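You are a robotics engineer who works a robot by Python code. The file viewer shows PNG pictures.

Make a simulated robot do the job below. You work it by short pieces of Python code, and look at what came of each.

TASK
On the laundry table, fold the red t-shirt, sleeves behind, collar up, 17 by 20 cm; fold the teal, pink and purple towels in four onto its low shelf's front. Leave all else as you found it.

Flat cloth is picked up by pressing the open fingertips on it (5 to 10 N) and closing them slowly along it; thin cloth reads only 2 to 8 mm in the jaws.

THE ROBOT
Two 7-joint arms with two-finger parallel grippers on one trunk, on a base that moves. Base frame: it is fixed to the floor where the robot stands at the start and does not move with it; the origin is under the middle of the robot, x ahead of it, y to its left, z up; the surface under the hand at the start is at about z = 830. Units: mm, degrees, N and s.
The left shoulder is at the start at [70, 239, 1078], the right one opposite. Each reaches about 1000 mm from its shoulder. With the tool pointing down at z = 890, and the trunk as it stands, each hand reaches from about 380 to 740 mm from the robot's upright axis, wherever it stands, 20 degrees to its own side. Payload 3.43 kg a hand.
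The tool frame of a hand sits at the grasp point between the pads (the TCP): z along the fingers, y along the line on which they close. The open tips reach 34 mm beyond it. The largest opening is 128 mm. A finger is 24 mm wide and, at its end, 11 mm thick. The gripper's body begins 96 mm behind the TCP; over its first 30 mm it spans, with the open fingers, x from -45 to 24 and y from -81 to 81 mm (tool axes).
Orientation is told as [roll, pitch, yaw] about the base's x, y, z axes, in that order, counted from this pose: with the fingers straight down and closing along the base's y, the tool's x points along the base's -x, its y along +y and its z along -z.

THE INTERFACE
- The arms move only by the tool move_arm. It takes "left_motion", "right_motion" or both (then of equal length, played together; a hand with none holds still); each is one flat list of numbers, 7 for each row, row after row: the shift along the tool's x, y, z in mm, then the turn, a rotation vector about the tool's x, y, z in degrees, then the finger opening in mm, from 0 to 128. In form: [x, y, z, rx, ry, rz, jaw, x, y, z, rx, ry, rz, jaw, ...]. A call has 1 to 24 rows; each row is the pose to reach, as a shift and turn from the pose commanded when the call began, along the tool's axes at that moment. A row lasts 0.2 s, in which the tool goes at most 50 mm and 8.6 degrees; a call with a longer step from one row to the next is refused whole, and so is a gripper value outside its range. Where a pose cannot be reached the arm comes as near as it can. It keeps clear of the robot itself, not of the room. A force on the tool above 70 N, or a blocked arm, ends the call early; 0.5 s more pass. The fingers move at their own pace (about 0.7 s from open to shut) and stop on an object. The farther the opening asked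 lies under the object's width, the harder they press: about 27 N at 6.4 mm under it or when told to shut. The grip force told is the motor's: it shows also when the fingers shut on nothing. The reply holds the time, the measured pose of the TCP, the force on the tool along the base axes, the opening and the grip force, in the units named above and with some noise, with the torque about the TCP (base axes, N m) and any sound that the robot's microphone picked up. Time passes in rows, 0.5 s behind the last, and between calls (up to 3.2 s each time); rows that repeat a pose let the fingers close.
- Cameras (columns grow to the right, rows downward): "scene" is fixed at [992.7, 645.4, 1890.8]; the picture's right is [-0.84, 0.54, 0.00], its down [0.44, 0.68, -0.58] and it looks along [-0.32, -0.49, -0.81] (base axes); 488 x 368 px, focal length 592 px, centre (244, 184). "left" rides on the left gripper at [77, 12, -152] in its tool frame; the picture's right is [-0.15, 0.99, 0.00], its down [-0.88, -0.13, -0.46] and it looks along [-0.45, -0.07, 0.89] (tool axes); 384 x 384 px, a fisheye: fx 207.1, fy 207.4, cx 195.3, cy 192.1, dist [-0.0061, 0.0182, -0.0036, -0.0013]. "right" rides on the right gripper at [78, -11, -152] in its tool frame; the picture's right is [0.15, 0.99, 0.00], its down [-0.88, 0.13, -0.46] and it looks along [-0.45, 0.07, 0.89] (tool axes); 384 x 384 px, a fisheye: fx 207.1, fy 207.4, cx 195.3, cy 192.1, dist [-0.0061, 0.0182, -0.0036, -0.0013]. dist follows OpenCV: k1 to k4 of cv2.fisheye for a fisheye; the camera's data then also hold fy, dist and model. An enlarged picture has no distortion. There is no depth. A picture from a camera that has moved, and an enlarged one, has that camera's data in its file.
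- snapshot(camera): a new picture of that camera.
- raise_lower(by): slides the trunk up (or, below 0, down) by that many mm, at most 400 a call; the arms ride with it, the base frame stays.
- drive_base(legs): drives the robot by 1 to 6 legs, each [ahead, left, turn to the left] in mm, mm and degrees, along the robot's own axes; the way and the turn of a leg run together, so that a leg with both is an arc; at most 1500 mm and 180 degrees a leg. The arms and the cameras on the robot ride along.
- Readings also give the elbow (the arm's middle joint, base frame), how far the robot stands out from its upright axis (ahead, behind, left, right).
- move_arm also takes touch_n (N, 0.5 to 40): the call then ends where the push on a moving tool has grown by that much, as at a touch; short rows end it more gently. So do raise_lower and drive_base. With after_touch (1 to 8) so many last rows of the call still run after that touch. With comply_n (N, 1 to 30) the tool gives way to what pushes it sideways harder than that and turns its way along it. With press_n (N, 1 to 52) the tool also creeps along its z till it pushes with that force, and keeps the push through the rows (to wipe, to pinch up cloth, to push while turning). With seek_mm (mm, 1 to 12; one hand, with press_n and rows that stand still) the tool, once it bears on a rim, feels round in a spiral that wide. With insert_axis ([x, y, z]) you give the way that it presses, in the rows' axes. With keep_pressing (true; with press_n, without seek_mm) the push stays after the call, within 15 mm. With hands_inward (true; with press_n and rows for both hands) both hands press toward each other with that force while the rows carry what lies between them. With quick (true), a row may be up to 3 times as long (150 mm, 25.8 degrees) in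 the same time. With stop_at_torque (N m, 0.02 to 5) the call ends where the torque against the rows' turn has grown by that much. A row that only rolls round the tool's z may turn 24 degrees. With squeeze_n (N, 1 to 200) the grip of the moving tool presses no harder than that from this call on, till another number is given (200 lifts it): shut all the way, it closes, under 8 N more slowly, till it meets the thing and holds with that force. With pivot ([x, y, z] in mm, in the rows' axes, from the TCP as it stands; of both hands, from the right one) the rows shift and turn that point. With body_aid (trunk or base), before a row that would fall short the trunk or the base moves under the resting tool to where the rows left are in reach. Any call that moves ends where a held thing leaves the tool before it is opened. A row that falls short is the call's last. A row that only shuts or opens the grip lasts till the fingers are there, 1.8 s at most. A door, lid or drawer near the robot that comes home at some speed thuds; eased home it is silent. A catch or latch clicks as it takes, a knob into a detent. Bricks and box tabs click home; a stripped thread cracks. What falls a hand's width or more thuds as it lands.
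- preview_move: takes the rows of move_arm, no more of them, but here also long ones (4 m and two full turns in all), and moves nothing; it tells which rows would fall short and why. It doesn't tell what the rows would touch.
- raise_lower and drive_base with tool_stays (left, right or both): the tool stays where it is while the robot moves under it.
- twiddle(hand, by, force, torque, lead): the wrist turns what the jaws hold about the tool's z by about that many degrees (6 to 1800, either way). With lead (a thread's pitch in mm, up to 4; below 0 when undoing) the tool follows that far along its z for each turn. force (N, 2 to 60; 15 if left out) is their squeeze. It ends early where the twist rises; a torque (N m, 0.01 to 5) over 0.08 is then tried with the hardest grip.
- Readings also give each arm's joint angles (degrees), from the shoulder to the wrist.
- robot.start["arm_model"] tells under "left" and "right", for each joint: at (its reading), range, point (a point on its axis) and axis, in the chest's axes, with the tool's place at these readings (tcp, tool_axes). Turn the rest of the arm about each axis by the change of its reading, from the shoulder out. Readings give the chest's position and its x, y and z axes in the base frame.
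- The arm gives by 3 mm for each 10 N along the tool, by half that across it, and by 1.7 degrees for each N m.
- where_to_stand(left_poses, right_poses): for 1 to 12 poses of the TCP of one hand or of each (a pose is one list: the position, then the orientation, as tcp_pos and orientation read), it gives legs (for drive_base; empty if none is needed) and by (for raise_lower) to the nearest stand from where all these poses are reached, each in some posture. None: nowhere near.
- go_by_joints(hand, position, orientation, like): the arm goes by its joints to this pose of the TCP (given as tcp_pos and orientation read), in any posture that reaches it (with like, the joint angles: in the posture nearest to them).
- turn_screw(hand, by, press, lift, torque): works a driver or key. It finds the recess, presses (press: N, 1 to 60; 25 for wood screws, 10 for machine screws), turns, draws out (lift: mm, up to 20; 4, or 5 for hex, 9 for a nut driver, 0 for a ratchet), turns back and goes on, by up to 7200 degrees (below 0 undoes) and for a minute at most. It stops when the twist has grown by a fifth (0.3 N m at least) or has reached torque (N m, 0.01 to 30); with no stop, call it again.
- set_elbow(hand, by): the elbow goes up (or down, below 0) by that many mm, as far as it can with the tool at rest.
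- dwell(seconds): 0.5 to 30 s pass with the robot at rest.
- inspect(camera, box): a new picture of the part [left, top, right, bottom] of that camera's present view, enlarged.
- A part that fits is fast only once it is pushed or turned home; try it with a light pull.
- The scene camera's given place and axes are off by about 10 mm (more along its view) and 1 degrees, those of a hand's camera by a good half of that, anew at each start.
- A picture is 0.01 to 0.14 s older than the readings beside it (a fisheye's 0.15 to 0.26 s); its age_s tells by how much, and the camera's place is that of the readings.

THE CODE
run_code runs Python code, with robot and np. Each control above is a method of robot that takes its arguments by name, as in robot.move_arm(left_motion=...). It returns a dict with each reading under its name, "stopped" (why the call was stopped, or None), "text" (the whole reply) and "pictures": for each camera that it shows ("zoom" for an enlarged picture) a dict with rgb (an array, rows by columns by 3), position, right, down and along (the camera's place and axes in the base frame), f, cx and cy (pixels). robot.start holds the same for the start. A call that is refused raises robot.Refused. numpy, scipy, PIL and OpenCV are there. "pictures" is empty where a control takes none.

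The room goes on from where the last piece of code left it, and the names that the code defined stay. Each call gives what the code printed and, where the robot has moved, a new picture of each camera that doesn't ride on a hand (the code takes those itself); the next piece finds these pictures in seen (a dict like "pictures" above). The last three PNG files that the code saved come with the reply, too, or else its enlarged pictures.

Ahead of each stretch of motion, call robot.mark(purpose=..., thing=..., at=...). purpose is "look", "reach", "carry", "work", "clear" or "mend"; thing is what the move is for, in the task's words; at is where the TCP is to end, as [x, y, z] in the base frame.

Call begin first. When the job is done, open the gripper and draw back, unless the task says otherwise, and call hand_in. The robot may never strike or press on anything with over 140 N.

Request:
begin()

```text
The code runs in /workdir/runs/start0.
t: 0.0
left_tcp_pos: [600.1, 368.6, 1017.9]
left_orientation: [0.0, 0.0, 0.0]
left_ft_force: [0.0, 0.0, 0.0]
left_wrist_torque: [0.0, 0.0, 0.0]
left_width: 128.0
left_gripper_force: 0.0
left_joint angles: [116.8, 53.1, -102.0, 94.9, 106.5, -98.1, 41.2]
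left_elbow: [325.0, 563.0, 1199.0]
right_tcp_pos: [494.2, -170.5, 1080.1]
right_orientation: [0.0, -0.1, 0.0]
right_ft_force: [0.0, 0.0, 0.0]
right_wrist_torque: [0.0, 0.0, 0.0]
right_width: 128.0
right_gripper_force: 0.1
right_joint angles: [122.0, 39.0, -92.9, 112.1, -60.7, 96.4, -105.8]
right_elbow: [371.0, -484.0, 1264.0]
trunk travel left (down, up): [-558.0, 382.0]
robot x, y, heading: [1.1, 1.5, 0.4]
stands out: [660.0, 300.0, 640.0, 550.0]
chest position: [4.2, 0.6, 1077.5]
chest axes: [[1.0, 0.0, -0.0039], [0.0, 1.0, -0.0006], [0.0039, 0.0006, 1.0]]
at 0 s; pictures: scene
```

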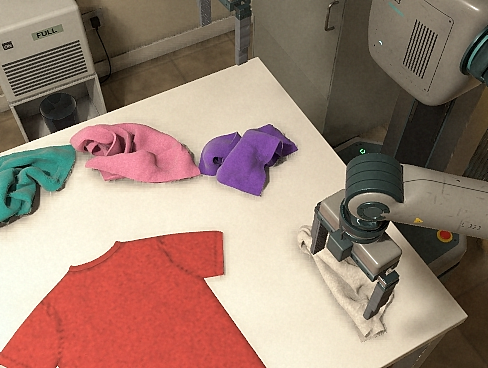

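```python
import numpy as np, cv2
from PIL import Image
print(robot.start.keys())
print(robot.start['text'])
print(robot.start['arm_model'])
for c in ['scene','left','right']:
    r=robot.snapshot(camera=c)
    p=r['pictures'][c]
    print(c,{k:v for k,v in p.items() if k!='rgb'})
    Image.fromarray(p['rgb']).resize((p['rgb'].shape[1]*2,p['rgb'].shape[0]*2),Image.LANCZOS).save(c+'.png')
```

```text
dict_keys(['stopped', 'text', 't', 'left_tcp_pos', 'left_orientation', 'left_ft_force', 'left_wrist_torque', 'left_width', 'left_gripper_force', 'left_joint angles', 'left_elbow', 'right_tcp_pos', 'right_orientation', 'right_ft_force', 'right_wrist_torque', 'right_width', 'right_gripper_force', 'right_joint angles', 'right_elbow', 'trunk travel left (down, up)', 'robot x, y, heading', 'stands out', 'chest position', 'chest axes', 'pictures', 'arm_model'])
t: 0.0
left_tcp_pos: [600.1, 368.6, 1017.9]
left_orientation: [0.0, 0.0, 0.0]
left_ft_force: [0.0, 0.0, 0.0]
left_wrist_torque: [0.0, 0.0, 0.0]
left_width: 128.0
left_gripper_force: 0.0
left_joint angles: [116.8, 53.1, -102.0, 94.9, 106.5, -98.1, 41.2]
left_elbow: [325.0, 563.0, 1199.0]
right_tcp_pos: [494.2, -170.5, 1080.1]
right_orientation: [0.0, -0.1, 0.0]
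right_ft_force: [0.0, 0.0, 0.0]
right_wrist_torque: [0.0, 0.0, 0.0]
right_width: 128.0
right_gripper_force: 0.1
right_joint angles: [122.0, 39.0, -92.9, 112.1, -60.7, 96.4, -105.8]
right_elbow: [371.0, -484.0, 1264.0]
trunk travel left (down, up): [-558.0, 382.0]
robot x, y, heading: [1.1, 1.5, 0.4]
stands out: [660.0, 300.0, 640.0, 550.0]
chest position: [4.2, 0.6, 1077.5]
chest axes: [[1.0, 0.0, -0.0039], [0.0, 1.0, -0.0006], [0.0039, 0.0006, 1.0]]
{'left': {'at': [116.81, 53.14, -102.01, 94.85, 106.52, -98.12, 41.23], 'range': [[-66.0, 170.0], [-23.0, 147.0], [-147.0, 147.0], [2.0, 144.0], [-164.0, 164.0], [-115.0, 115.0], [-172.0, 172.0]], 'point': [[65.8, 162.6, 0.7], [65.8, 238.8, 0.8], [134.5, 341.6, 35.9], [320.5, 562.4, 123.3], [420.2, 516.5, 148.4], [590.4, 367.2, 181.9], [590.8, 367.2, 126.9]], 'axis': [[0.0, -1.0, -0.0006], [-0.4545, -0.0005, 0.8908], [-0.5343, -0.8, -0.2731], [0.2962, 0.1254, -0.9469], [-0.7437, 0.6524, -0.1462], [-0.6588, -0.7523, -0.0054], [-0.0074, -0.0007, 1.0]], 'slides': [False, False, False, False, False, False, False], 'tcp': [592.1, 367.3, -54.1], 'tool_axes': [[-1.0, -0.0003, -0.0074], [-0.0003, 1.0, 0.0007], [0.0074, 0.0007, -1.0]]}, 'right': {'at': [122.02, 38.99, -92.91, 112.08, -60.7, 96.38, -105.82], 'range': [[-66.0, 170.0], [-23.0, 147.0], [-147.0, 147.0], [2.0, 144.0], [-164.0, 164.0], [-115.0, 115.0], [-172.0, 172.0]], 'point': [[65.8, -163.9, 0.5], [65.8, -240.1, 0.5], [150.3, -321.0, 53.7], [365.7, -484.4, 187.5], [421.5, -390.9, 216.1], [483.4, -172.2, 242.5], [484.0, -172.1, 187.5]], 'axis': [[0.0, -1.0, -0.0006], [0.5336, 0.0005, -0.8458], [0.6574, -0.6294, 0.4144], [-0.5058, 0.039, 0.8618], [0.2704, 0.9558, 0.1155], [-0.9619, 0.2733, -0.009], [0.0099, 0.0017, -0.9999]], 'slides': [False, False, False, False, False, False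, False], 'tcp': [485.8, -171.8, 6.5], 'tool_axes': [[-1.0, 0.0006, -0.0099], [0.0006, 1.0, 0.0017], [0.0099, 0.0017, -0.9999]]}}
scene {'position': array([ 992.7,  645.4, 1890.8]), 'right': array([-0.8401,  0.5425,  0.    ]), 'down': array([ 0.4414,  0.6836, -0.5813]), 'along': array([-0.3153, -0.4883, -0.8137]), 'f': 591.8, 'cx': 244.0, 'cy': 184.0, 'age_s': 0.098}
left {'position': array([ 523. ,  379.9, 1169.4]), 'right': array([ 1.465e-01,  9.892e-01, -1.000e-04]), 'down': array([ 0.8801, -0.1303,  0.4566]), 'along': array([ 0.4516, -0.067 , -0.8897]), 'f': 207.1, 'cx': 195.3, 'cy': 192.1, 'fy': 207.4, 'dist': array([-0.0061,  0.0182, -0.0036, -0.0013]), 'model': 'fisheye', 'age_s': 0.226}
right {'position': array([ 416.5, -182.1, 1231.6]), 'right': array([-1.452e-01,  9.894e-01,  5.000e-04]), 'down': array([0.8793, 0.1288, 0.4585]), 'along': array([ 0.4536,  0.067 , -0.8887]), 'f': 207.1, 'cx': 195.3, 'cy': 192.1, 'fy': 207.4, 'dist': array([-0.0061,  0.0182, -0.0036, -0.0013]), 'model': 'fisheye', 'age_s': 0.224}
at 0 s; pictures: scene.png, left.png, right.png
```

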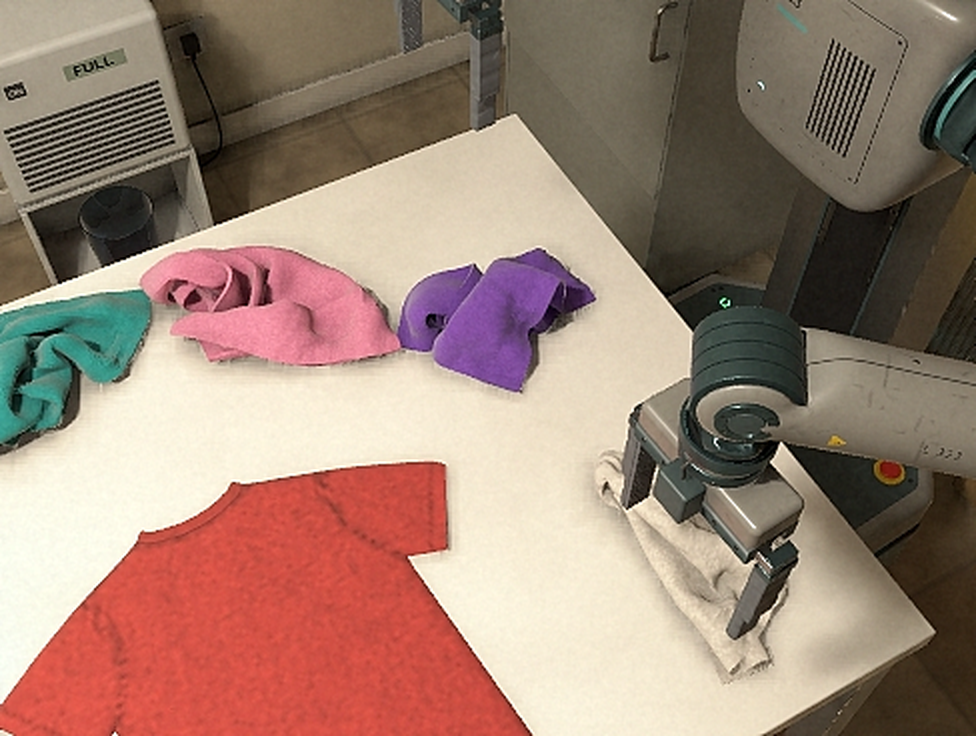

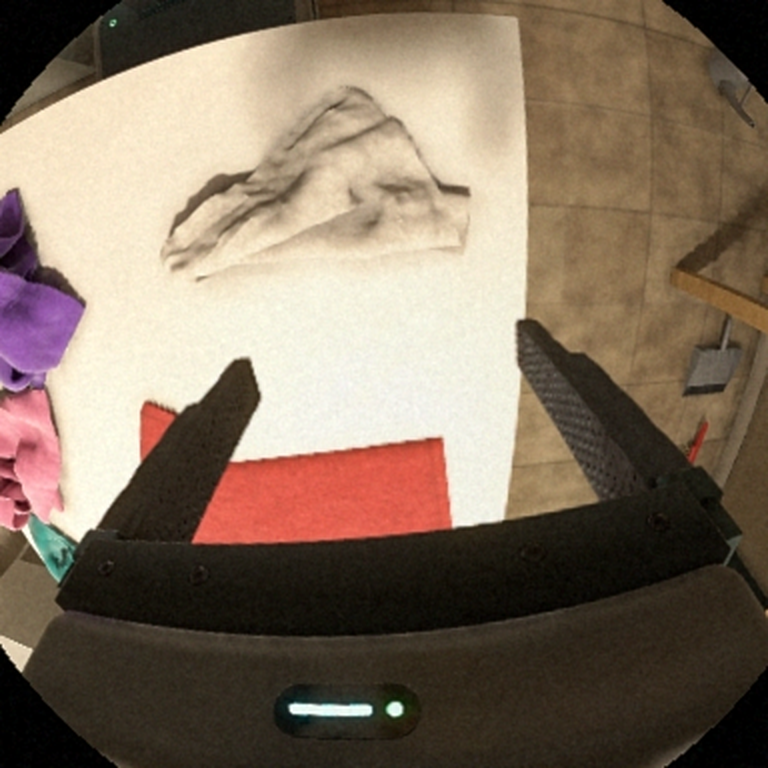

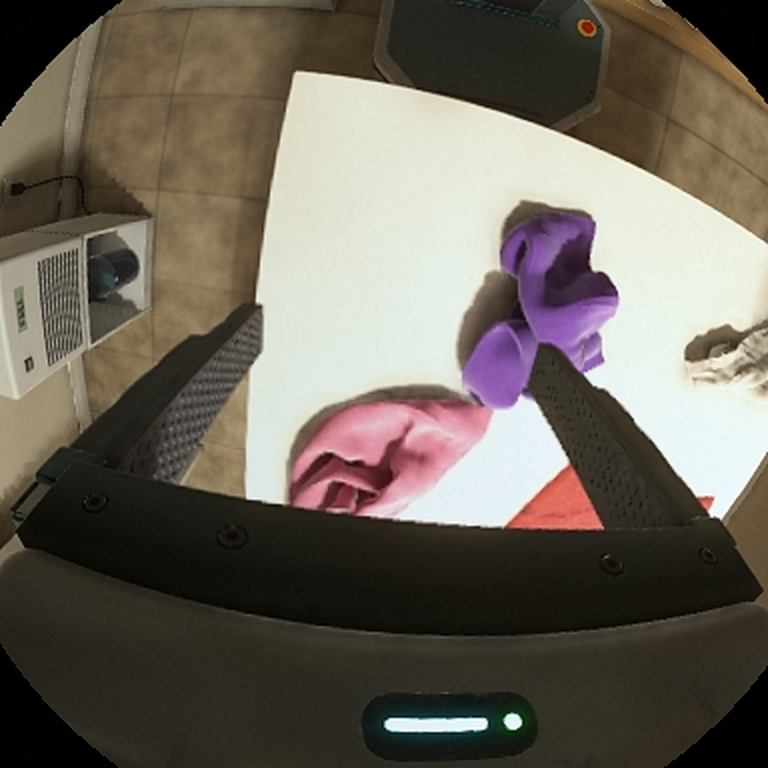

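```python
import time
from scipy.spatial.transform import Rotation as Rot
def proj(p,P):
    P=np.asarray(P,float); d=P-p['position']
    x=d@p['right']; y=d@p['down']; z=d@p['along']
    if p.get('model')=='fisheye':
        r=np.hypot(x,y); th=np.arctan2(r,z); k=p['dist']
        td=th*(1+k[0]*th**2+k[1]*th**4+k[2]*th**6+k[3]*th**8)
        s=td/np.maximum(r,1e-9)
        u=p['cx']+p['f']*x*s; v=p['cy']+p['fy']*y*s
        u=np.where(th>1.4,-1e4,u)
        return np.stack([u,v],-1)
    u=p['cx']+p['f']*x/z; v=p['cy']+p['f']*y/z
    u=np.where(z<=0,-1e4,u)
    return np.stack([u,v],-1)
def ray(p,u,v):
    if p.get('model')=='fisheye':
        a=(u-p['cx'])/p['f']; b=(v-p['cy'])/p['fy']; td=np.hypot(a,b); th=td; k=p['dist']
        for i in range(20):
            th=td/(1+k[0]*th**2+k[1]*th**4+k[2]*th**6+k[3]*th**8)
        s=np.sin(th)/max(td,1e-9)
        d=a*s*p['right']+b*s*p['down']+np.cos(th)*p['along']
    else:
        d=(u-p['cx'])/p['f']*p['right']+(v-p['cy'])/p['f']*p['down']+p['along']
    return d/np.linalg.norm(d)
def hit(p,u,v,z=830):
    d=ray(p,u,v); t=(z-p['position'][2])/d[2]; return p['position']+t*d
def topdown(p,xr=(200,1300),yr=(-600,800),z=830,s=0.7,grid=100,name=None):
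    # up = +x, left = +y
    H=int((xr[1]-xr[0])*s); W=int((yr[1]-yr[0])*s)
    X=xr[1]-(np.arange(H)+.5)/s; Y=yr[1]-(np.arange(W)+.5)/s
    XX,YY=np.meshgrid(X,Y,indexing='ij')
    uv=proj(p,np.stack([XX,YY,np.full_like(XX,z)],-1)).astype(np.float32)
    im=cv2.remap(p['rgb'],uv[...,0]-.5,uv[...,1]-.5,cv2.INTER_CUBIC)
    if grid:
        ov=im.copy()
        for x in range(int(np.ceil(xr[0]/grid))*grid,int(xr[1])+1,grid):
            r=int((xr[1]-x)*s); cv2.line(ov,(0,r),(W,r),(0,120,255),1)
        for y in range(int(np.ceil(yr[0]/grid))*grid,int(yr[1])+1,grid):
            c=int((yr[1]-y)*s); cv2.line(ov,(c,0),(c,H),(0,120,255),1)
        im=cv2.addWeighted(ov,.35,im,.65,0)
        for x in range(int(np.ceil(xr[0]/grid))*grid,int(xr[1])+1,grid):
            r=int((xr[1]-x)*s); cv2.putText(im,str(x),(2,r-2),0,.4,(0,60,255),1)
        for y in range(int(np.ceil(yr[0]/grid))*grid,int(yr[1])+1,grid):
            c=int((yr[1]-y)*s); cv2.putText(im,str(y),(c+2,12),0,.4,(0,60,255),1)
    if name: Image.fromarray(im).save(name)
    return im
def snap(c): return robot.snapshot(camera=c)['pictures'][c]
P={c:snap(c) for c in ['scene','left','right']}
for c in P: topdown(P[c],name='td_'+c+'.png')
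```

```text
at 0 s; pictures: td_scene.png, td_left.png, td_right.png
```

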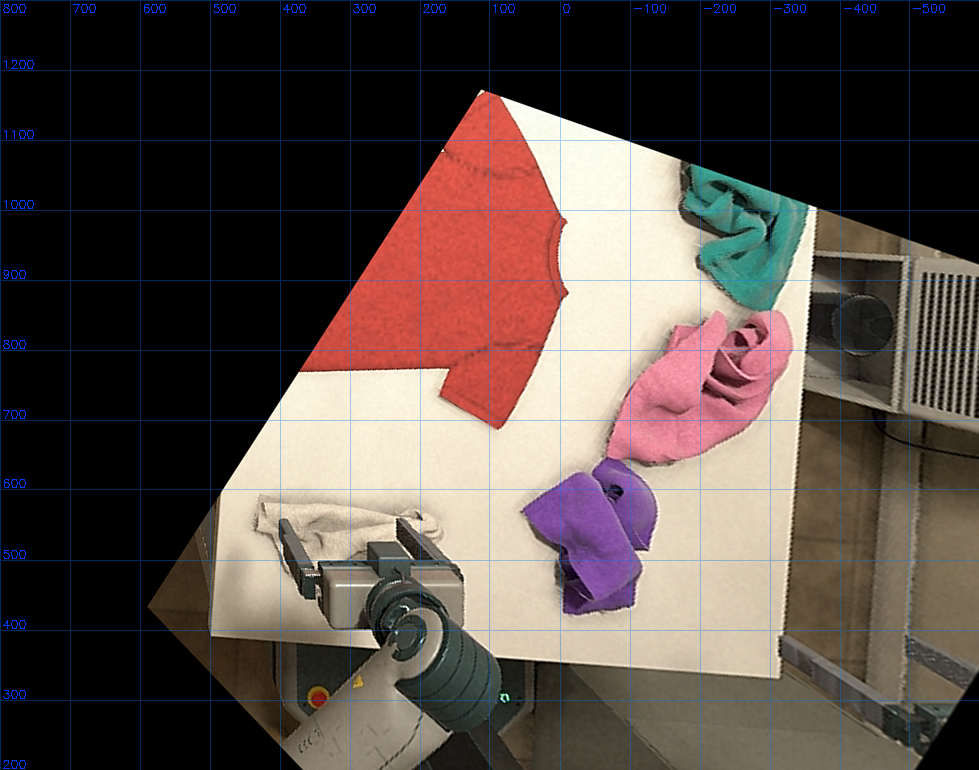

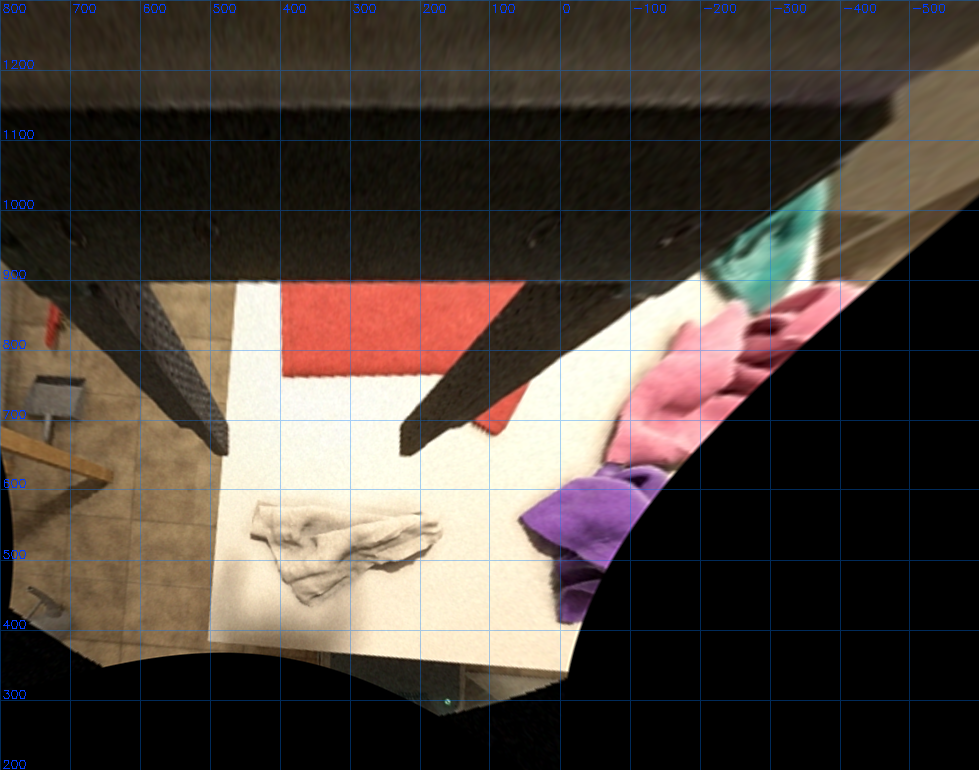

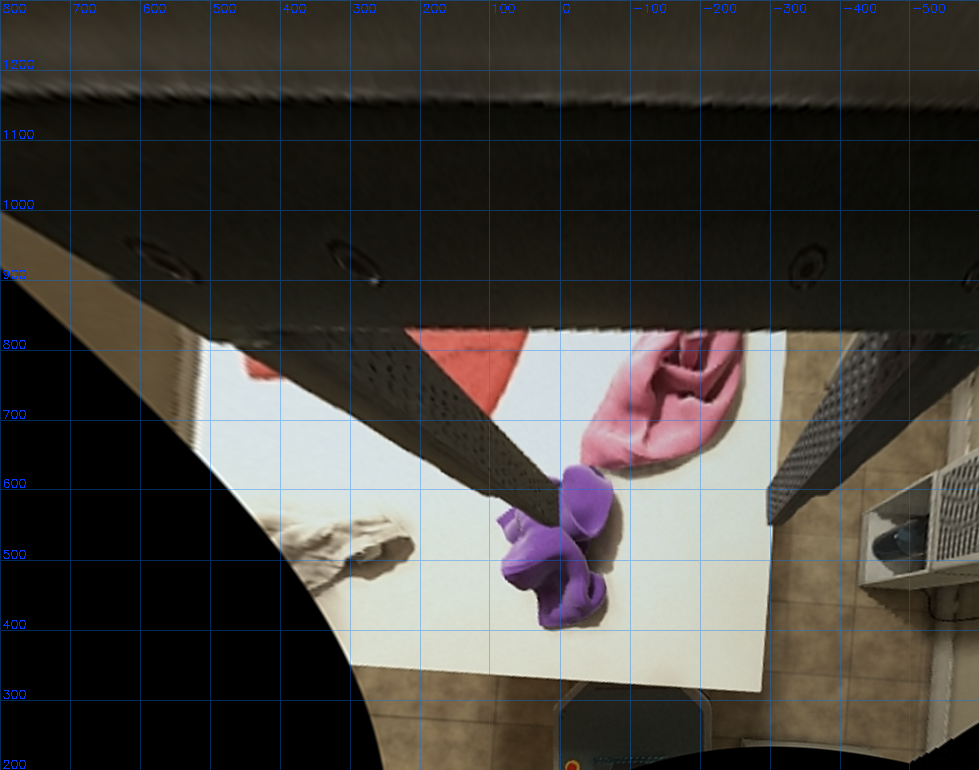

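```python
def zoom(c,box,name=None):
    p=robot.inspect(camera=c,box=list(box))['pictures']['zoom']
    if name: Image.fromarray(p['rgb']).save(name)
    return p
z1=zoom('scene',[0,200,260,368],'z1.png')
z2=zoom('scene',[0,90,200,240],'z2.png')
z3=zoom('scene',[330,250,488,368],'z3.png')
print(z1['rgb'].shape,{k:v for k,v in z1.items() if k!='rgb'})
def tri(obs):
    A=np.zeros((3,3)); b=np.zeros(3)
    for p,u,v in obs:
        d=ray(p,u,v); M=np.eye(3)-np.outer(d,d); A+=M; b+=M@p['position']
    X=np.linalg.solve(A,b)
    return X,[round(float(np.linalg.norm(np.cross(X-p['position'],ray(p,u,v)))),1) for p,u,v in obs]
print(tri([(P['scene'],515/2,114/2),(P['right'],295/2,71/2)]))
print(tri([(P['scene'],935/2,632/2),(P['left'],518/2,17/2)]))
print(tri([(P['left'],443/2,437/2),(P['right'],714/2,497/2)]))
print(tri([(P['scene'],444/2,462/2),(P['left'],144/2,401/2)]))
```

```text
(368, 488, 3) {'position': array([ 992.7,  645.4, 1890.8]), 'right': array([-0.8401,  0.5425,  0.    ]), 'down': array([ 0.4414,  0.6836, -0.5813]), 'along': array([-0.3153, -0.4883, -0.8137]), 'f': 1110.7, 'cx': 458.0, 'cy': 22.6, 'age_s': 0.098}
(array([ 330.21959439, -288.82501564,  850.30854982]), [15.4, 15.4])
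(array([390.44107248, 499.785738  , 835.4852245 ]), [4.3, 4.3])
(array([737.03153377, 395.97709048, 859.81158719]), [2.8, 2.8])
(array([682.02325075,  78.77519455, 817.80168142]), [0.1, 0.1])
at 0 s; pictures: z1.png, z2.png, z3.png
```

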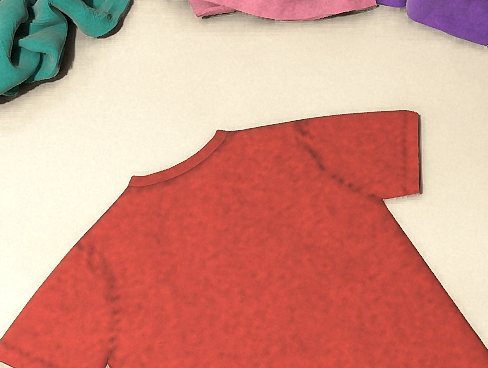

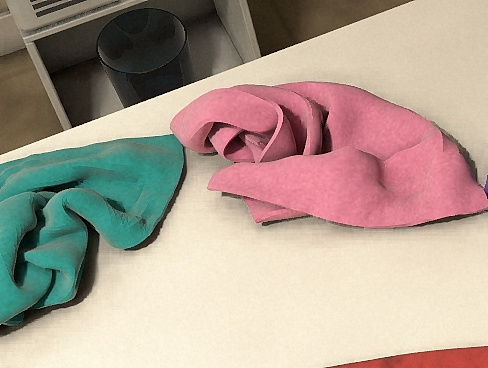

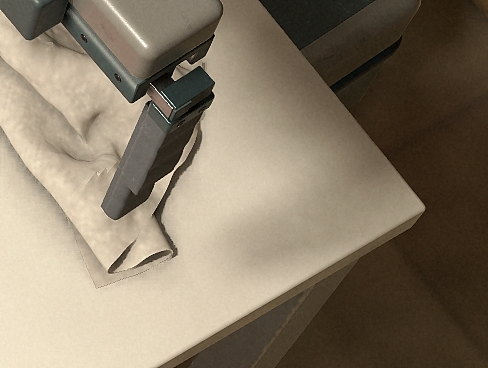

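```python
R0=np.diag([-1.,1,-1])
def o2R(o): return Rot.from_euler('xyz',o,degrees=True).as_matrix()@R0
def R2o(R): return Rot.from_matrix(R@R0.T).as_euler('xyz',degrees=True)
S=dict(robot.start)
for h in ['left','right']:
    R=o2R(S[h+'_orientation']); t=np.array(S[h+'_tcp_pos'])
    im=cv2.resize(P[h]['rgb'],None,fx=3,fy=3,interpolation=cv2.INTER_CUBIC)
    for sy in [-1,1]:
        for x in [-12,12]:
            for y in [64,75]:
                for z in [34,0,-34]:
                    uv=proj(P[h],t+R@np.array([x,sy*y,z]))*3
                    cv2.circle(im,(int(uv[0]),int(uv[1])),2,(0,255,0),-1)
    Image.fromarray(im[350:850]).save('f_'+h+'.png')
a=topdown(P['left'],xr=(-600,1800),yr=(-300,2200),z=0,s=.3,grid=200)
b=topdown(P['right'],xr=(-600,1800),yr=(-1800,700),z=0,s=.3,grid=200)
Image.fromarray(np.hstack([a,b])).save('floor.png')
```

```text
at 0 s; pictures: f_left.png, f_right.png, floor.png
```

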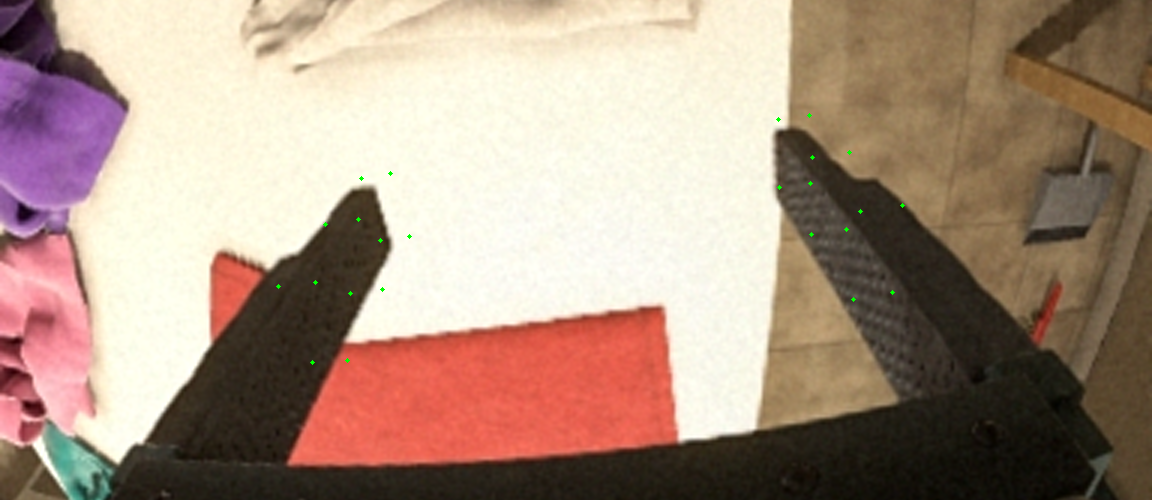

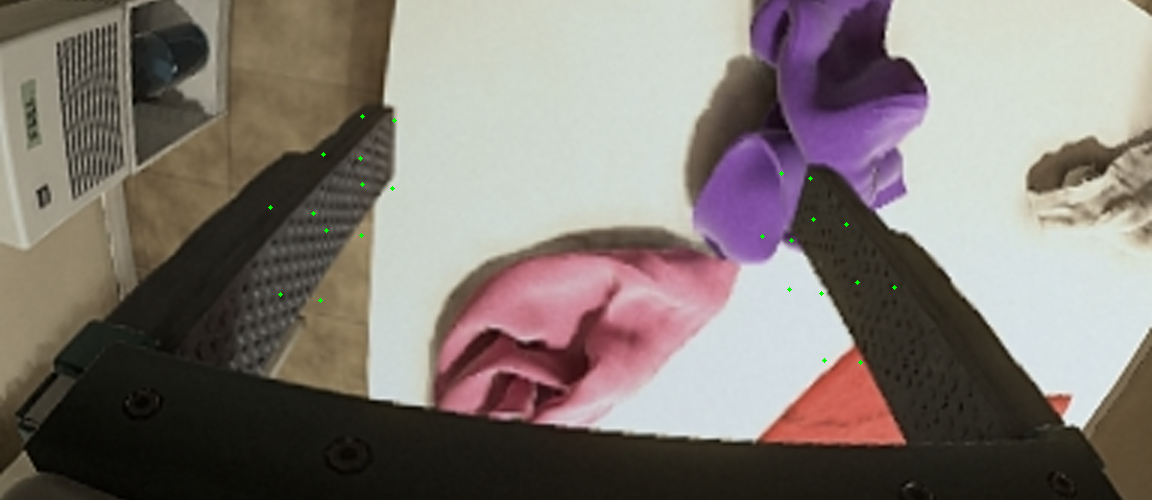

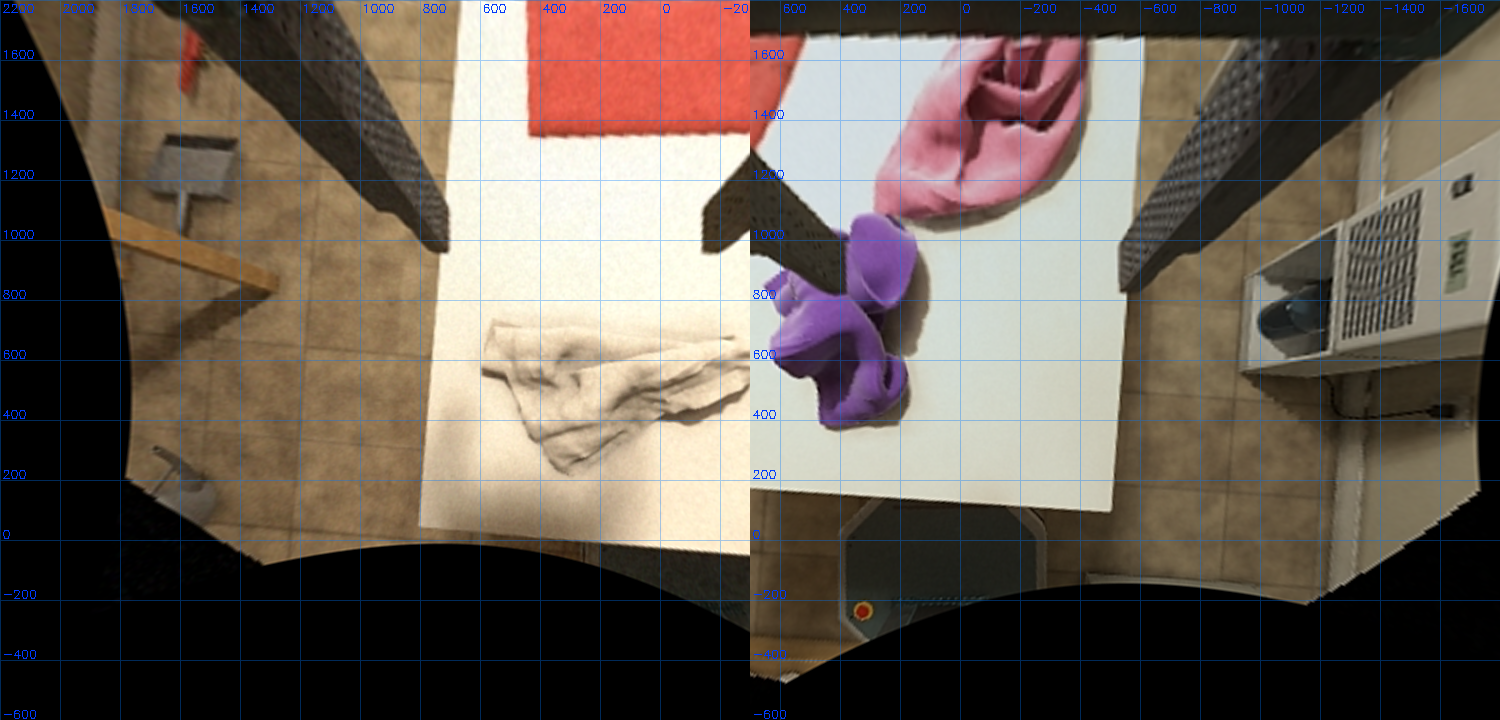

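```python
from scipy.spatial.transform import Slerp
CMD={h:(np.array(S[h+'_tcp_pos'],float),o2R(S[h+'_orientation']),128.) for h in ['left','right']}
LOG=[]
def meas(h): return np.array(S[h+'_tcp_pos'],float),o2R(S[h+'_orientation'])
def upd(r):
    for k,v in r.items():
        if k not in('pictures',): S[k]=v
def brief(r=None):
    r=r or S
    print('t',r.get('t'),'stopped:',r.get('stopped'))
    for h in ['left','right']:
        print(' ',h,r[h+'_tcp_pos'],r[h+'_orientation'],'F',r[h+'_ft_force'],'w',r[h+'_width'],'g',r[h+'_gripper_force'],'q',r[h+'_joint angles'])
def asR(o): 
    o=np.asarray(o,float)
    return o if o.shape==(3,3) else o2R(o)
def ang(Ra,Rb): return np.degrees(np.linalg.norm(Rot.from_matrix(Ra.T@Rb).as_rotvec()))
def lerpR(Ra,Rb,s): return Ra@Rot.from_rotvec(s*Rot.from_matrix(Ra.T@Rb).as_rotvec()).as_matrix()
def torows(h,poses,ref=None):
    p0,Rr,_=ref or CMD[h]; out=[]
    for p,R,j in poses:
        out+=list(Rr.T@(np.asarray(p,float)-p0))+list(np.degrees(Rot.from_matrix(Rr.T@R).as_rotvec()))+[float(np.clip(j,0,128))]
    return [float(x) for x in out]
def fill(h,wps):
    cur=CMD[h]; L=[cur]
    for w in wps:
        p=np.asarray(w[0],float) if w[0] is not None else cur[0]
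        R=asR(w[1]) if len(w)>1 and w[1] is not None else cur[1]
        j=w[2] if len(w)>2 and w[2] is not None else cur[2]
        cur=(p,R,j); L.append(cur)
    return L
def plan(left=None,right=None,v=45,w=8,smooth=0,n=None):
    W={h:fill(h,x) for h,x in(('left',left),('right',right)) if x}
    K=len(next(iter(W.values())))-1
    cost=[max(max(np.linalg.norm(L[i+1][0]-L[i][0])/v,ang(L[i][1],L[i+1][1])/w,1e-3) for L in W.values()) for i in range(K)]
    T=np.r_[0,np.cumsum(cost)]; N=n or max(1,int(np.ceil(T[-1])))
    out={}
    for h,L in W.items():
        ps=[]
        for k in range(1,N+1):
            t=T[-1]*k/N; i=min(np.searchsorted(T,t-1e-9)-1,K-1); s=(t-T[i])/cost[i]
            ps.append((L[i][0]+s*(L[i+1][0]-L[i][0]),lerpR(L[i][1],L[i+1][1],s),L[i][2]+s*(L[i+1][2]-L[i][2])))
        out[h]=ps
    return out
def run(pl,show=True,**kw):
    N=len(next(iter(pl.values()))); nc=int(np.ceil(N/24)); sz=int(np.ceil(N/nc))
    for a in range(0,N,sz):
        r=robot.move_arm(**{h+'_motion':torows(h,ps[a:a+sz]) for h,ps in pl.items()},**kw); upd(r); LOG.append(r['text'])
        bad=False
        for h,ps in pl.items():
            p,R,j=ps[a:a+sz][-1]; pm,Rm=meas(h)
            if r['stopped'] or np.linalg.norm(pm-p)>4 or ang(R,Rm)>2.5 or 'press_n' in kw:
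                CMD[h]=(pm,Rm,j); bad=bad or ('press_n' not in kw)
            else: CMD[h]=(np.asarray(p,float),R,j)
        if bad:
            print('!! off/stop at chunk',a,'of',N); break
    if show: brief(r)
    ex=[l for l in r['text'].split('\n') if not l.startswith(('t:','left_','right_','trunk travel','robot x','stands out','chest'))]
    if ex: print(ex)
    return r
def prev(pl):
    N=len(next(iter(pl.values()))); idx=np.unique(np.linspace(0,N-1,min(N,24)).round().astype(int))
    r=robot.preview_move(**{h+'_motion':torows(h,[ps[i] for i in idx]) for h,ps in pl.items()})
    print(r['text']); return r
pl=plan(left=[([580,330,1200],[0,-40,0])],right=[([560,-170,1200],[0,-40,0])])
r=prev(pl); print(r.keys())
```

```text
every row is in reach
dict_keys(['stopped', 'text', 'every row is in reach', 'pictures'])
at 0 s; pictures: scene
```

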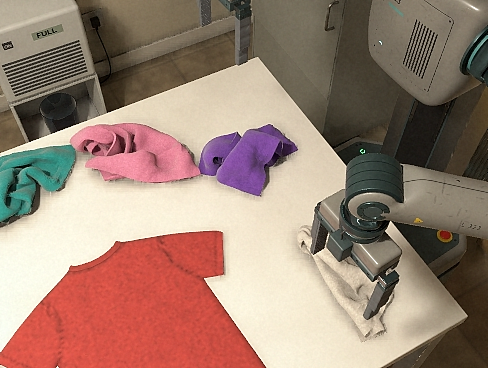

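```python
VIEWS=[]
def grab(c):
    p=snap(c); p['cam']=c
    if c!='scene': p['tcp']=meas(c); p['w']=S[c+'_width']
    p['t']=S['t']; VIEWS.append(p); return p
for c in P:
    P[c]['cam']=c; P[c]['t']=0
    if c!='scene': P[c]['tcp']=meas(c); P[c]['w']=128
    VIEWS.append(P[c])
def big(p,name,k=2.5):
    Image.fromarray(cv2.resize(p['rgb'],None,fx=k,fy=k,interpolation=cv2.INTER_CUBIC)).save(name)
robot.mark(purpose='look',thing="laundry table's low shelf",at=[560,-170,1200])
run(pl)
L1=grab('left'); R1=grab('right'); S1=grab('scene')
big(L1,'l.png'); big(R1,'r.png')
```

```text
t 2.5 stopped: None
  left [578.7, 329.4, 1201.2] [0.1, -40.0, -0.3] F [0.8, -0.4, 1.0] w 128.0 g 0.0 q [132.4, 58.8, -92.0, 114.5, 91.1, -89.4, 55.5]
  right [558.7, -170.7, 1200.7] [-0.2, -40.1, 0.2] F [1.3, 0.0, 1.0] w 128.0 g 0.1 q [132.2, 40.5, -89.7, 118.2, -87.9, 90.8, -102.4]
["left joints allow a turn about the tool's z of: [220.0, -110.0]", "right joints allow a turn about the tool's z of: [270.0, -70.0]"]
at 2 s; pictures: scene, l.png, r.png
```

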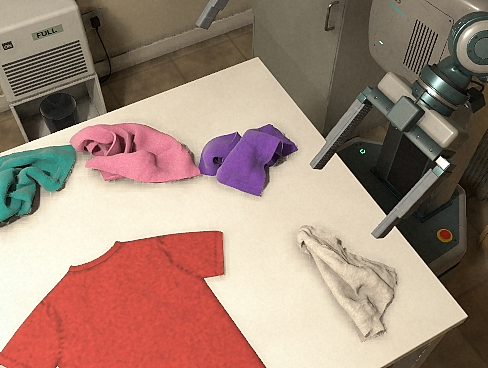

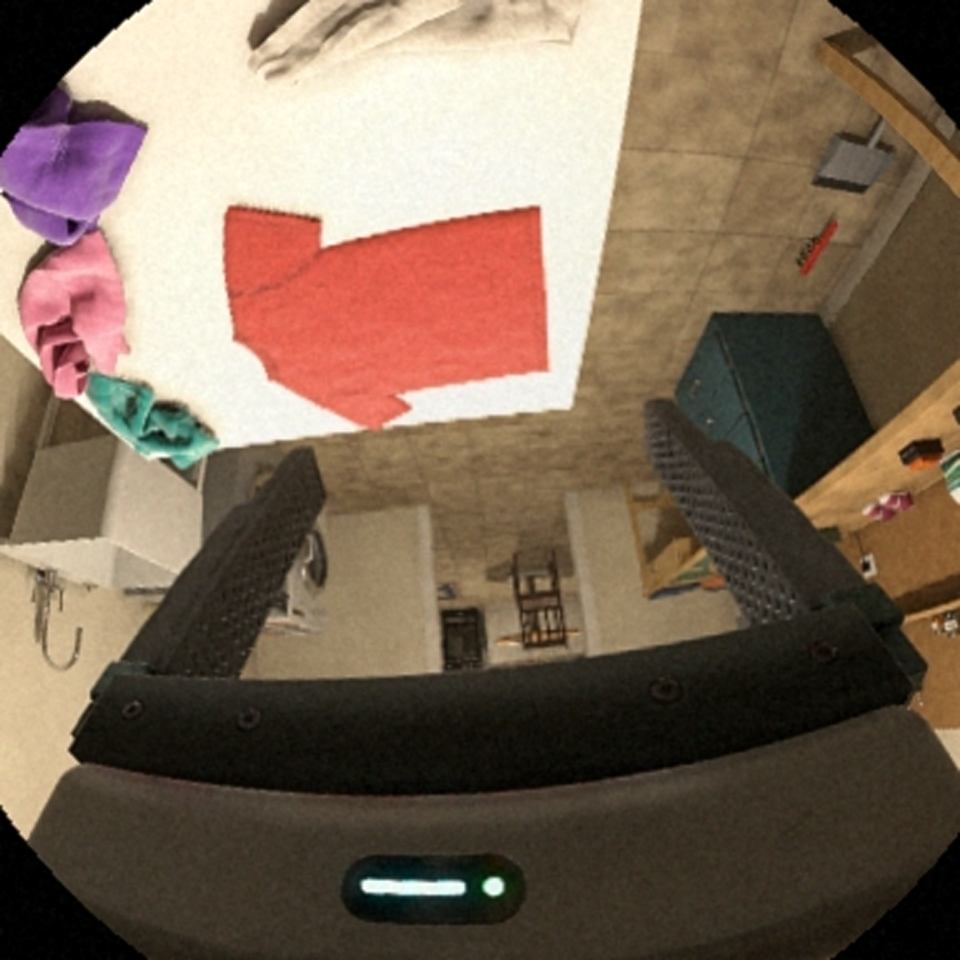

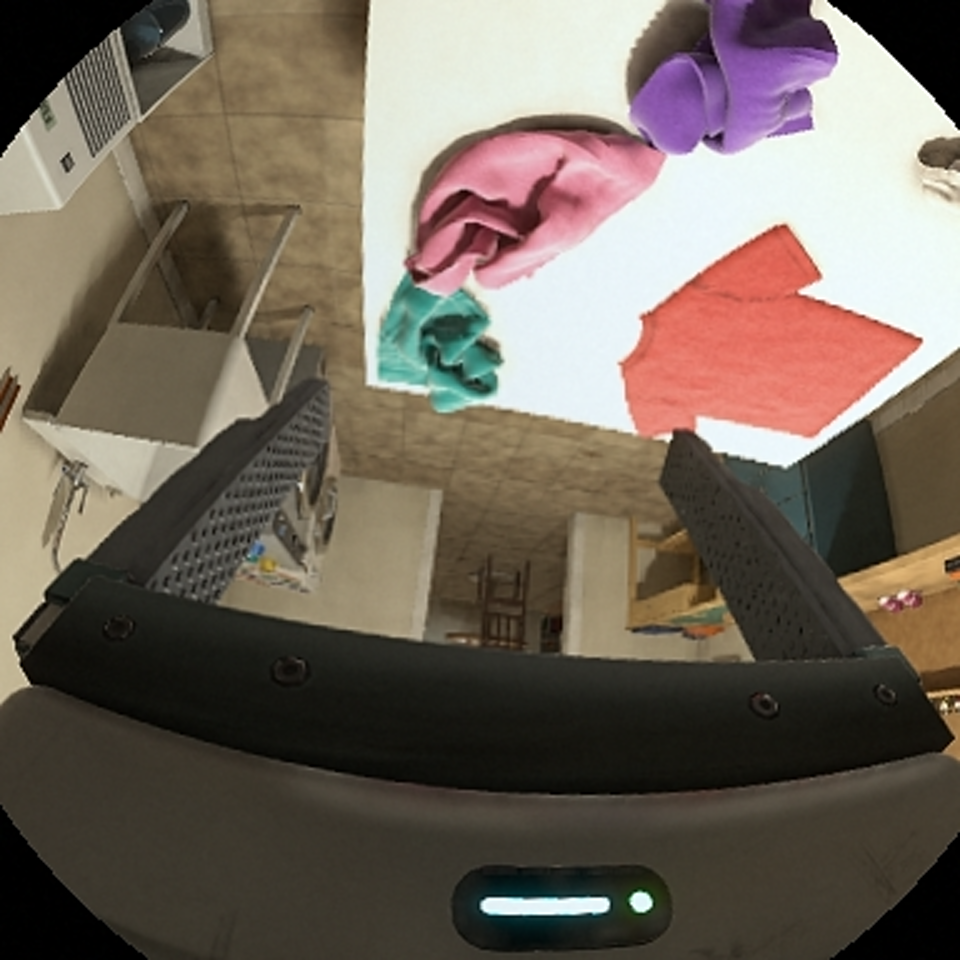

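```python
def tiles(c,n=3,box=None,ov=8):
    W,H=(488,368) if c=='scene' else (384,384)
    box=box or [0,0,W,H]; T=[]
    w=(box[2]-box[0])/n; h=(box[3]-box[1])/n
    for i in range(n):
        for j in range(n):
            b=[max(0,box[0]+j*w-ov),max(0,box[1]+i*h-ov),min(W,box[0]+(j+1)*w+ov),min(H,box[1]+(i+1)*h+ov)]
            p=robot.inspect(camera=c,box=[int(x) for x in b])['pictures']['zoom']; p['cam']=c
            if c!='scene': p['tcp']=meas(c)
            T.append(p)
    return T
t0=time.time()
TL1=tiles('left',3,[30,0,354,290]); TR1=tiles('right',3,[30,0,384,290]); TS1=tiles('scene',3)
print(time.time()-t0)
print({k:v for k,v in TL1[0].items() if k!='rgb'},TL1[0]['rgb'].shape)
def mosaic(T,xr,yr,z=830,s=1.):
    H=int((xr[1]-xr[0])*s); W=int((yr[1]-yr[0])*s)
    X=xr[1]-(np.arange(H)+.5)/s; Y=yr[1]-(np.arange(W)+.5)/s
    XX,YY=np.meshgrid(X,Y,indexing='ij'); G=np.stack([XX,YY,np.full_like(XX,z)],-1)
    return sample(T,G)
def sample(T,G):
    out=np.zeros(G.shape[:2]+(3,),np.uint8); best=np.zeros(G.shape[:2])
    for p in T:
        uv=proj(p,G).astype(np.float32); h,w=p['rgb'].shape[:2]
        m=np.minimum(np.minimum(uv[...,0],w-uv[...,0]),np.minimum(uv[...,1],h-uv[...,1]))
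        im=cv2.remap(p['rgb'],uv[...,0]-.5,uv[...,1]-.5,cv2.INTER_LINEAR)
        k=m>best; out[k]=im[k]; best[k]=m[k]
    return out
def gridon(im,xr,yr,s,grid=100):
    H,W=im.shape[:2]; ov=im.copy()
    xs=range(int(np.ceil(xr[0]/grid))*grid,int(xr[1])+1,grid); ys=range(int(np.ceil(yr[0]/grid))*grid,int(yr[1])+1,grid)
    for x in xs: r=int((xr[1]-x)*s); cv2.line(ov,(0,r),(W,r),(0,120,255),1)
    for y in ys: c=int((yr[1]-y)*s); cv2.line(ov,(c,0),(c,H),(0,120,255),1)
    im=cv2.addWeighted(ov,.3,im,.7,0)
    for x in xs: r=int((xr[1]-x)*s); cv2.putText(im,str(x),(2,r-2),0,.4,(0,60,255),1)
    for y in ys: c=int((yr[1]-y)*s); cv2.putText(im,str(y),(c+2,12),0,.4,(0,60,255),1)
    return im
xr=(300,1300); yr=(-450,550)
for T,n in((TL1,'a'),(TR1,'b'),(TS1,'c')):
    Image.fromarray(gridon(mosaic(T,xr,yr),xr,yr,1)).save(n+'.png')
```

```text
7.963144540786743
{'position': array([ 421.8,  341.2, 1267.1]), 'right': array([0.1163, 0.9886, 0.0955]), 'down': array([ 0.38  , -0.1331,  0.9153]), 'along': array([ 0.9176, -0.07  , -0.3912]), 'f': 203.6, 'cx': 436.5, 'cy': 436.5, 'age_s': 0.206, 'cam': 'left', 'tcp': (array([ 578.7,  329.4, 1201.2]), array([[-0.76603394,  0.0041141 ,  0.64278696],
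       [ 0.00401098,  0.99999064, -0.0016203 ],
       [-0.64278761,  0.001337  , -0.76604328]]))} (384, 384, 3)
at 2 s; pictures: a.png, b.png, c.png
```

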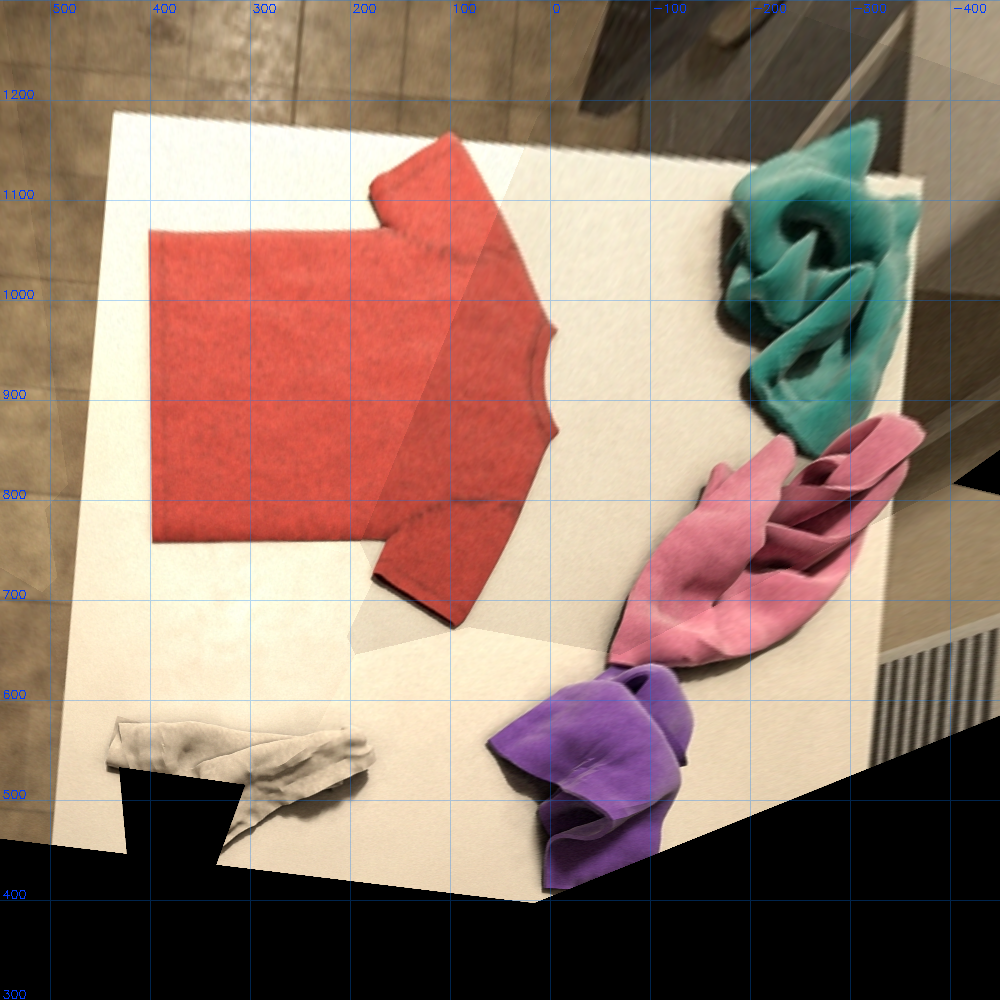

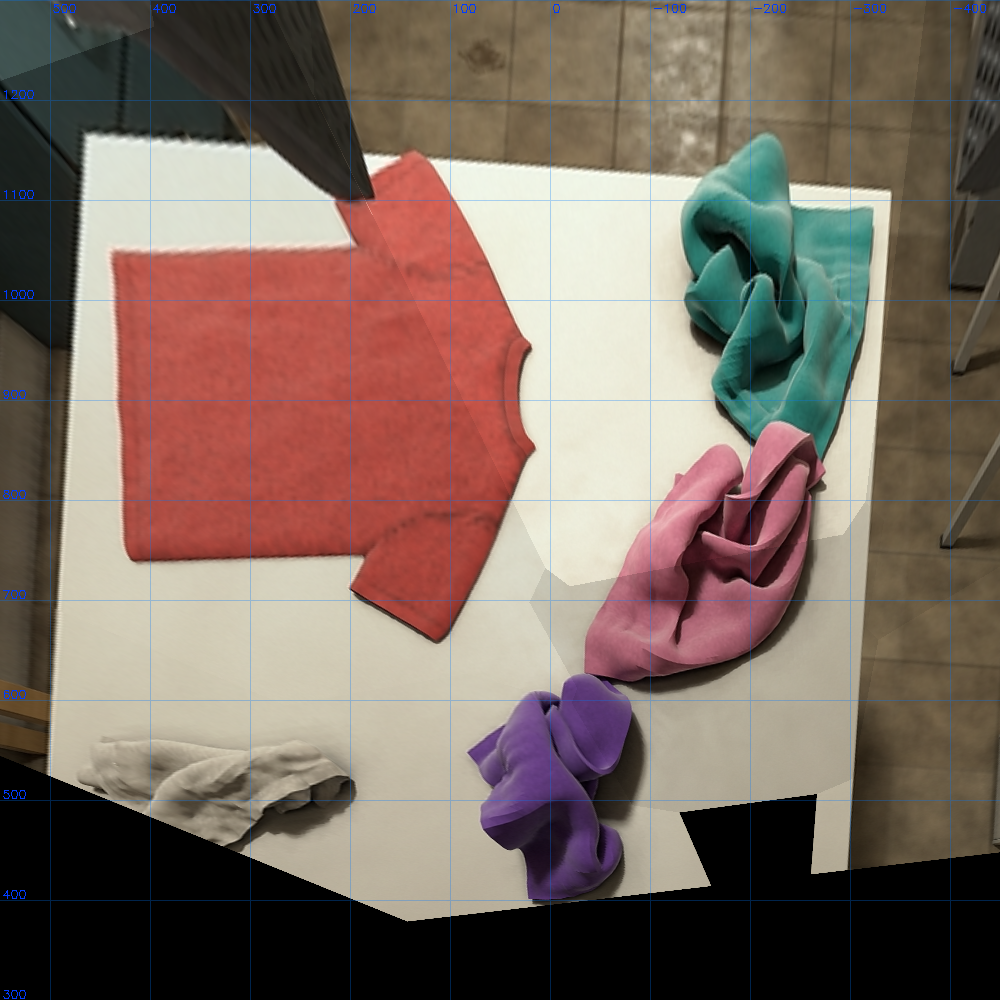

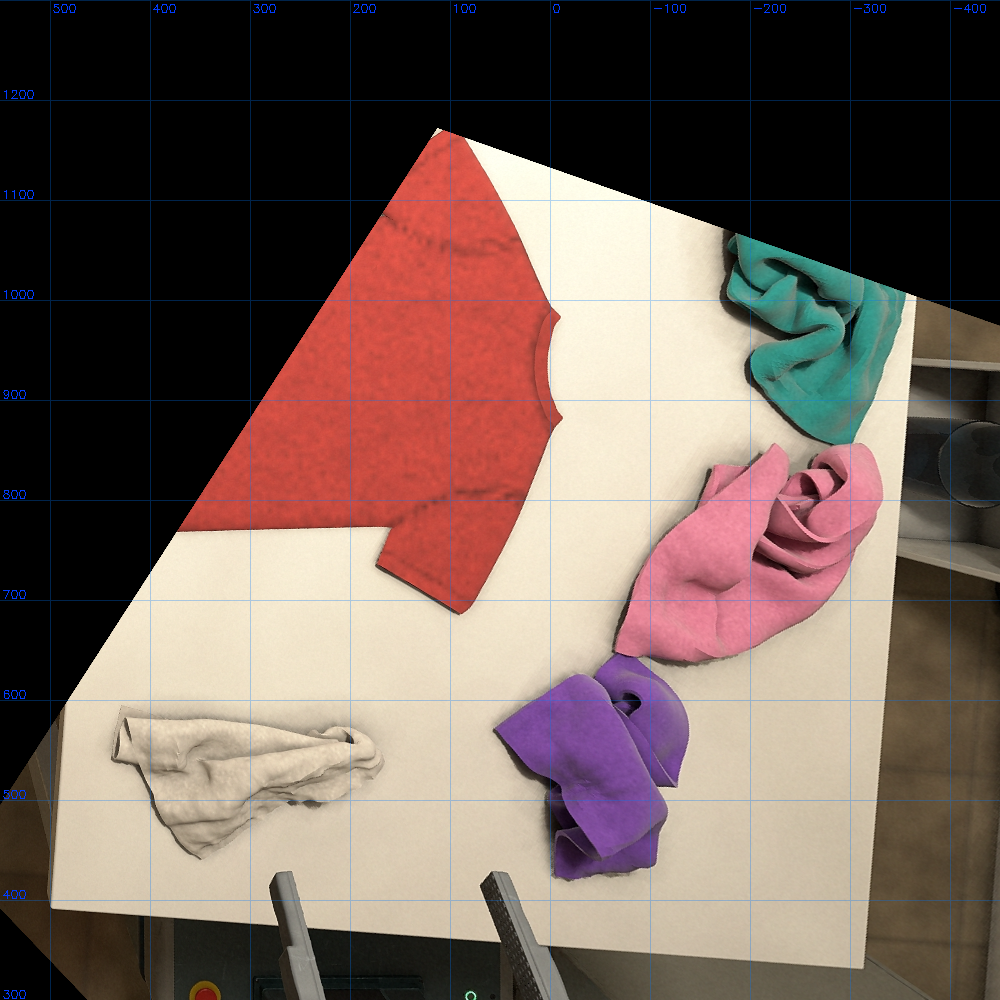

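```python
FZ={}
FZ['l0']=zoom('left',[95,160,155,220]); FZ['l1']=zoom('left',[240,145,300,205])
FZ['r0']=zoom('right',[95,135,155,195]); FZ['r1']=zoom('right',[245,155,305,215])
def fpts(h,p,im):
    t,R=meas(h)
    for sy in [-1,1]:
        for x in [-12,12]:
            for y in [64,75]:
                uv=proj(p,t+R@np.array([x,sy*y,34])); cv2.circle(im,(int(uv[0]),int(uv[1])),2,(0,255,0),-1)
    return im
ims=[fpts('left' if k[0]=='l' else 'right',p,np.clip(p['rgb']*1.5,0,255).astype(np.uint8)) for k,p in FZ.items()]
Image.fromarray(np.vstack([np.hstack(ims[:2]),np.hstack(ims[2:])])).save('a.png')
FZ['s0']=zoom('scene',[290,125,370,185]); FZ['s1']=zoom('scene',[345,195,425,255]); FZ['s2']=zoom('scene',[170,0,250,60])
ims=[fpts(h,FZ[k],FZ[k]['rgb'].copy()) for k,h in(('s0','left'),('s1','left'),('s2','right'))]
Image.fromarray(np.hstack(ims)).save('b.png')
```

```text
at 2 s; pictures: a.png, b.png
```

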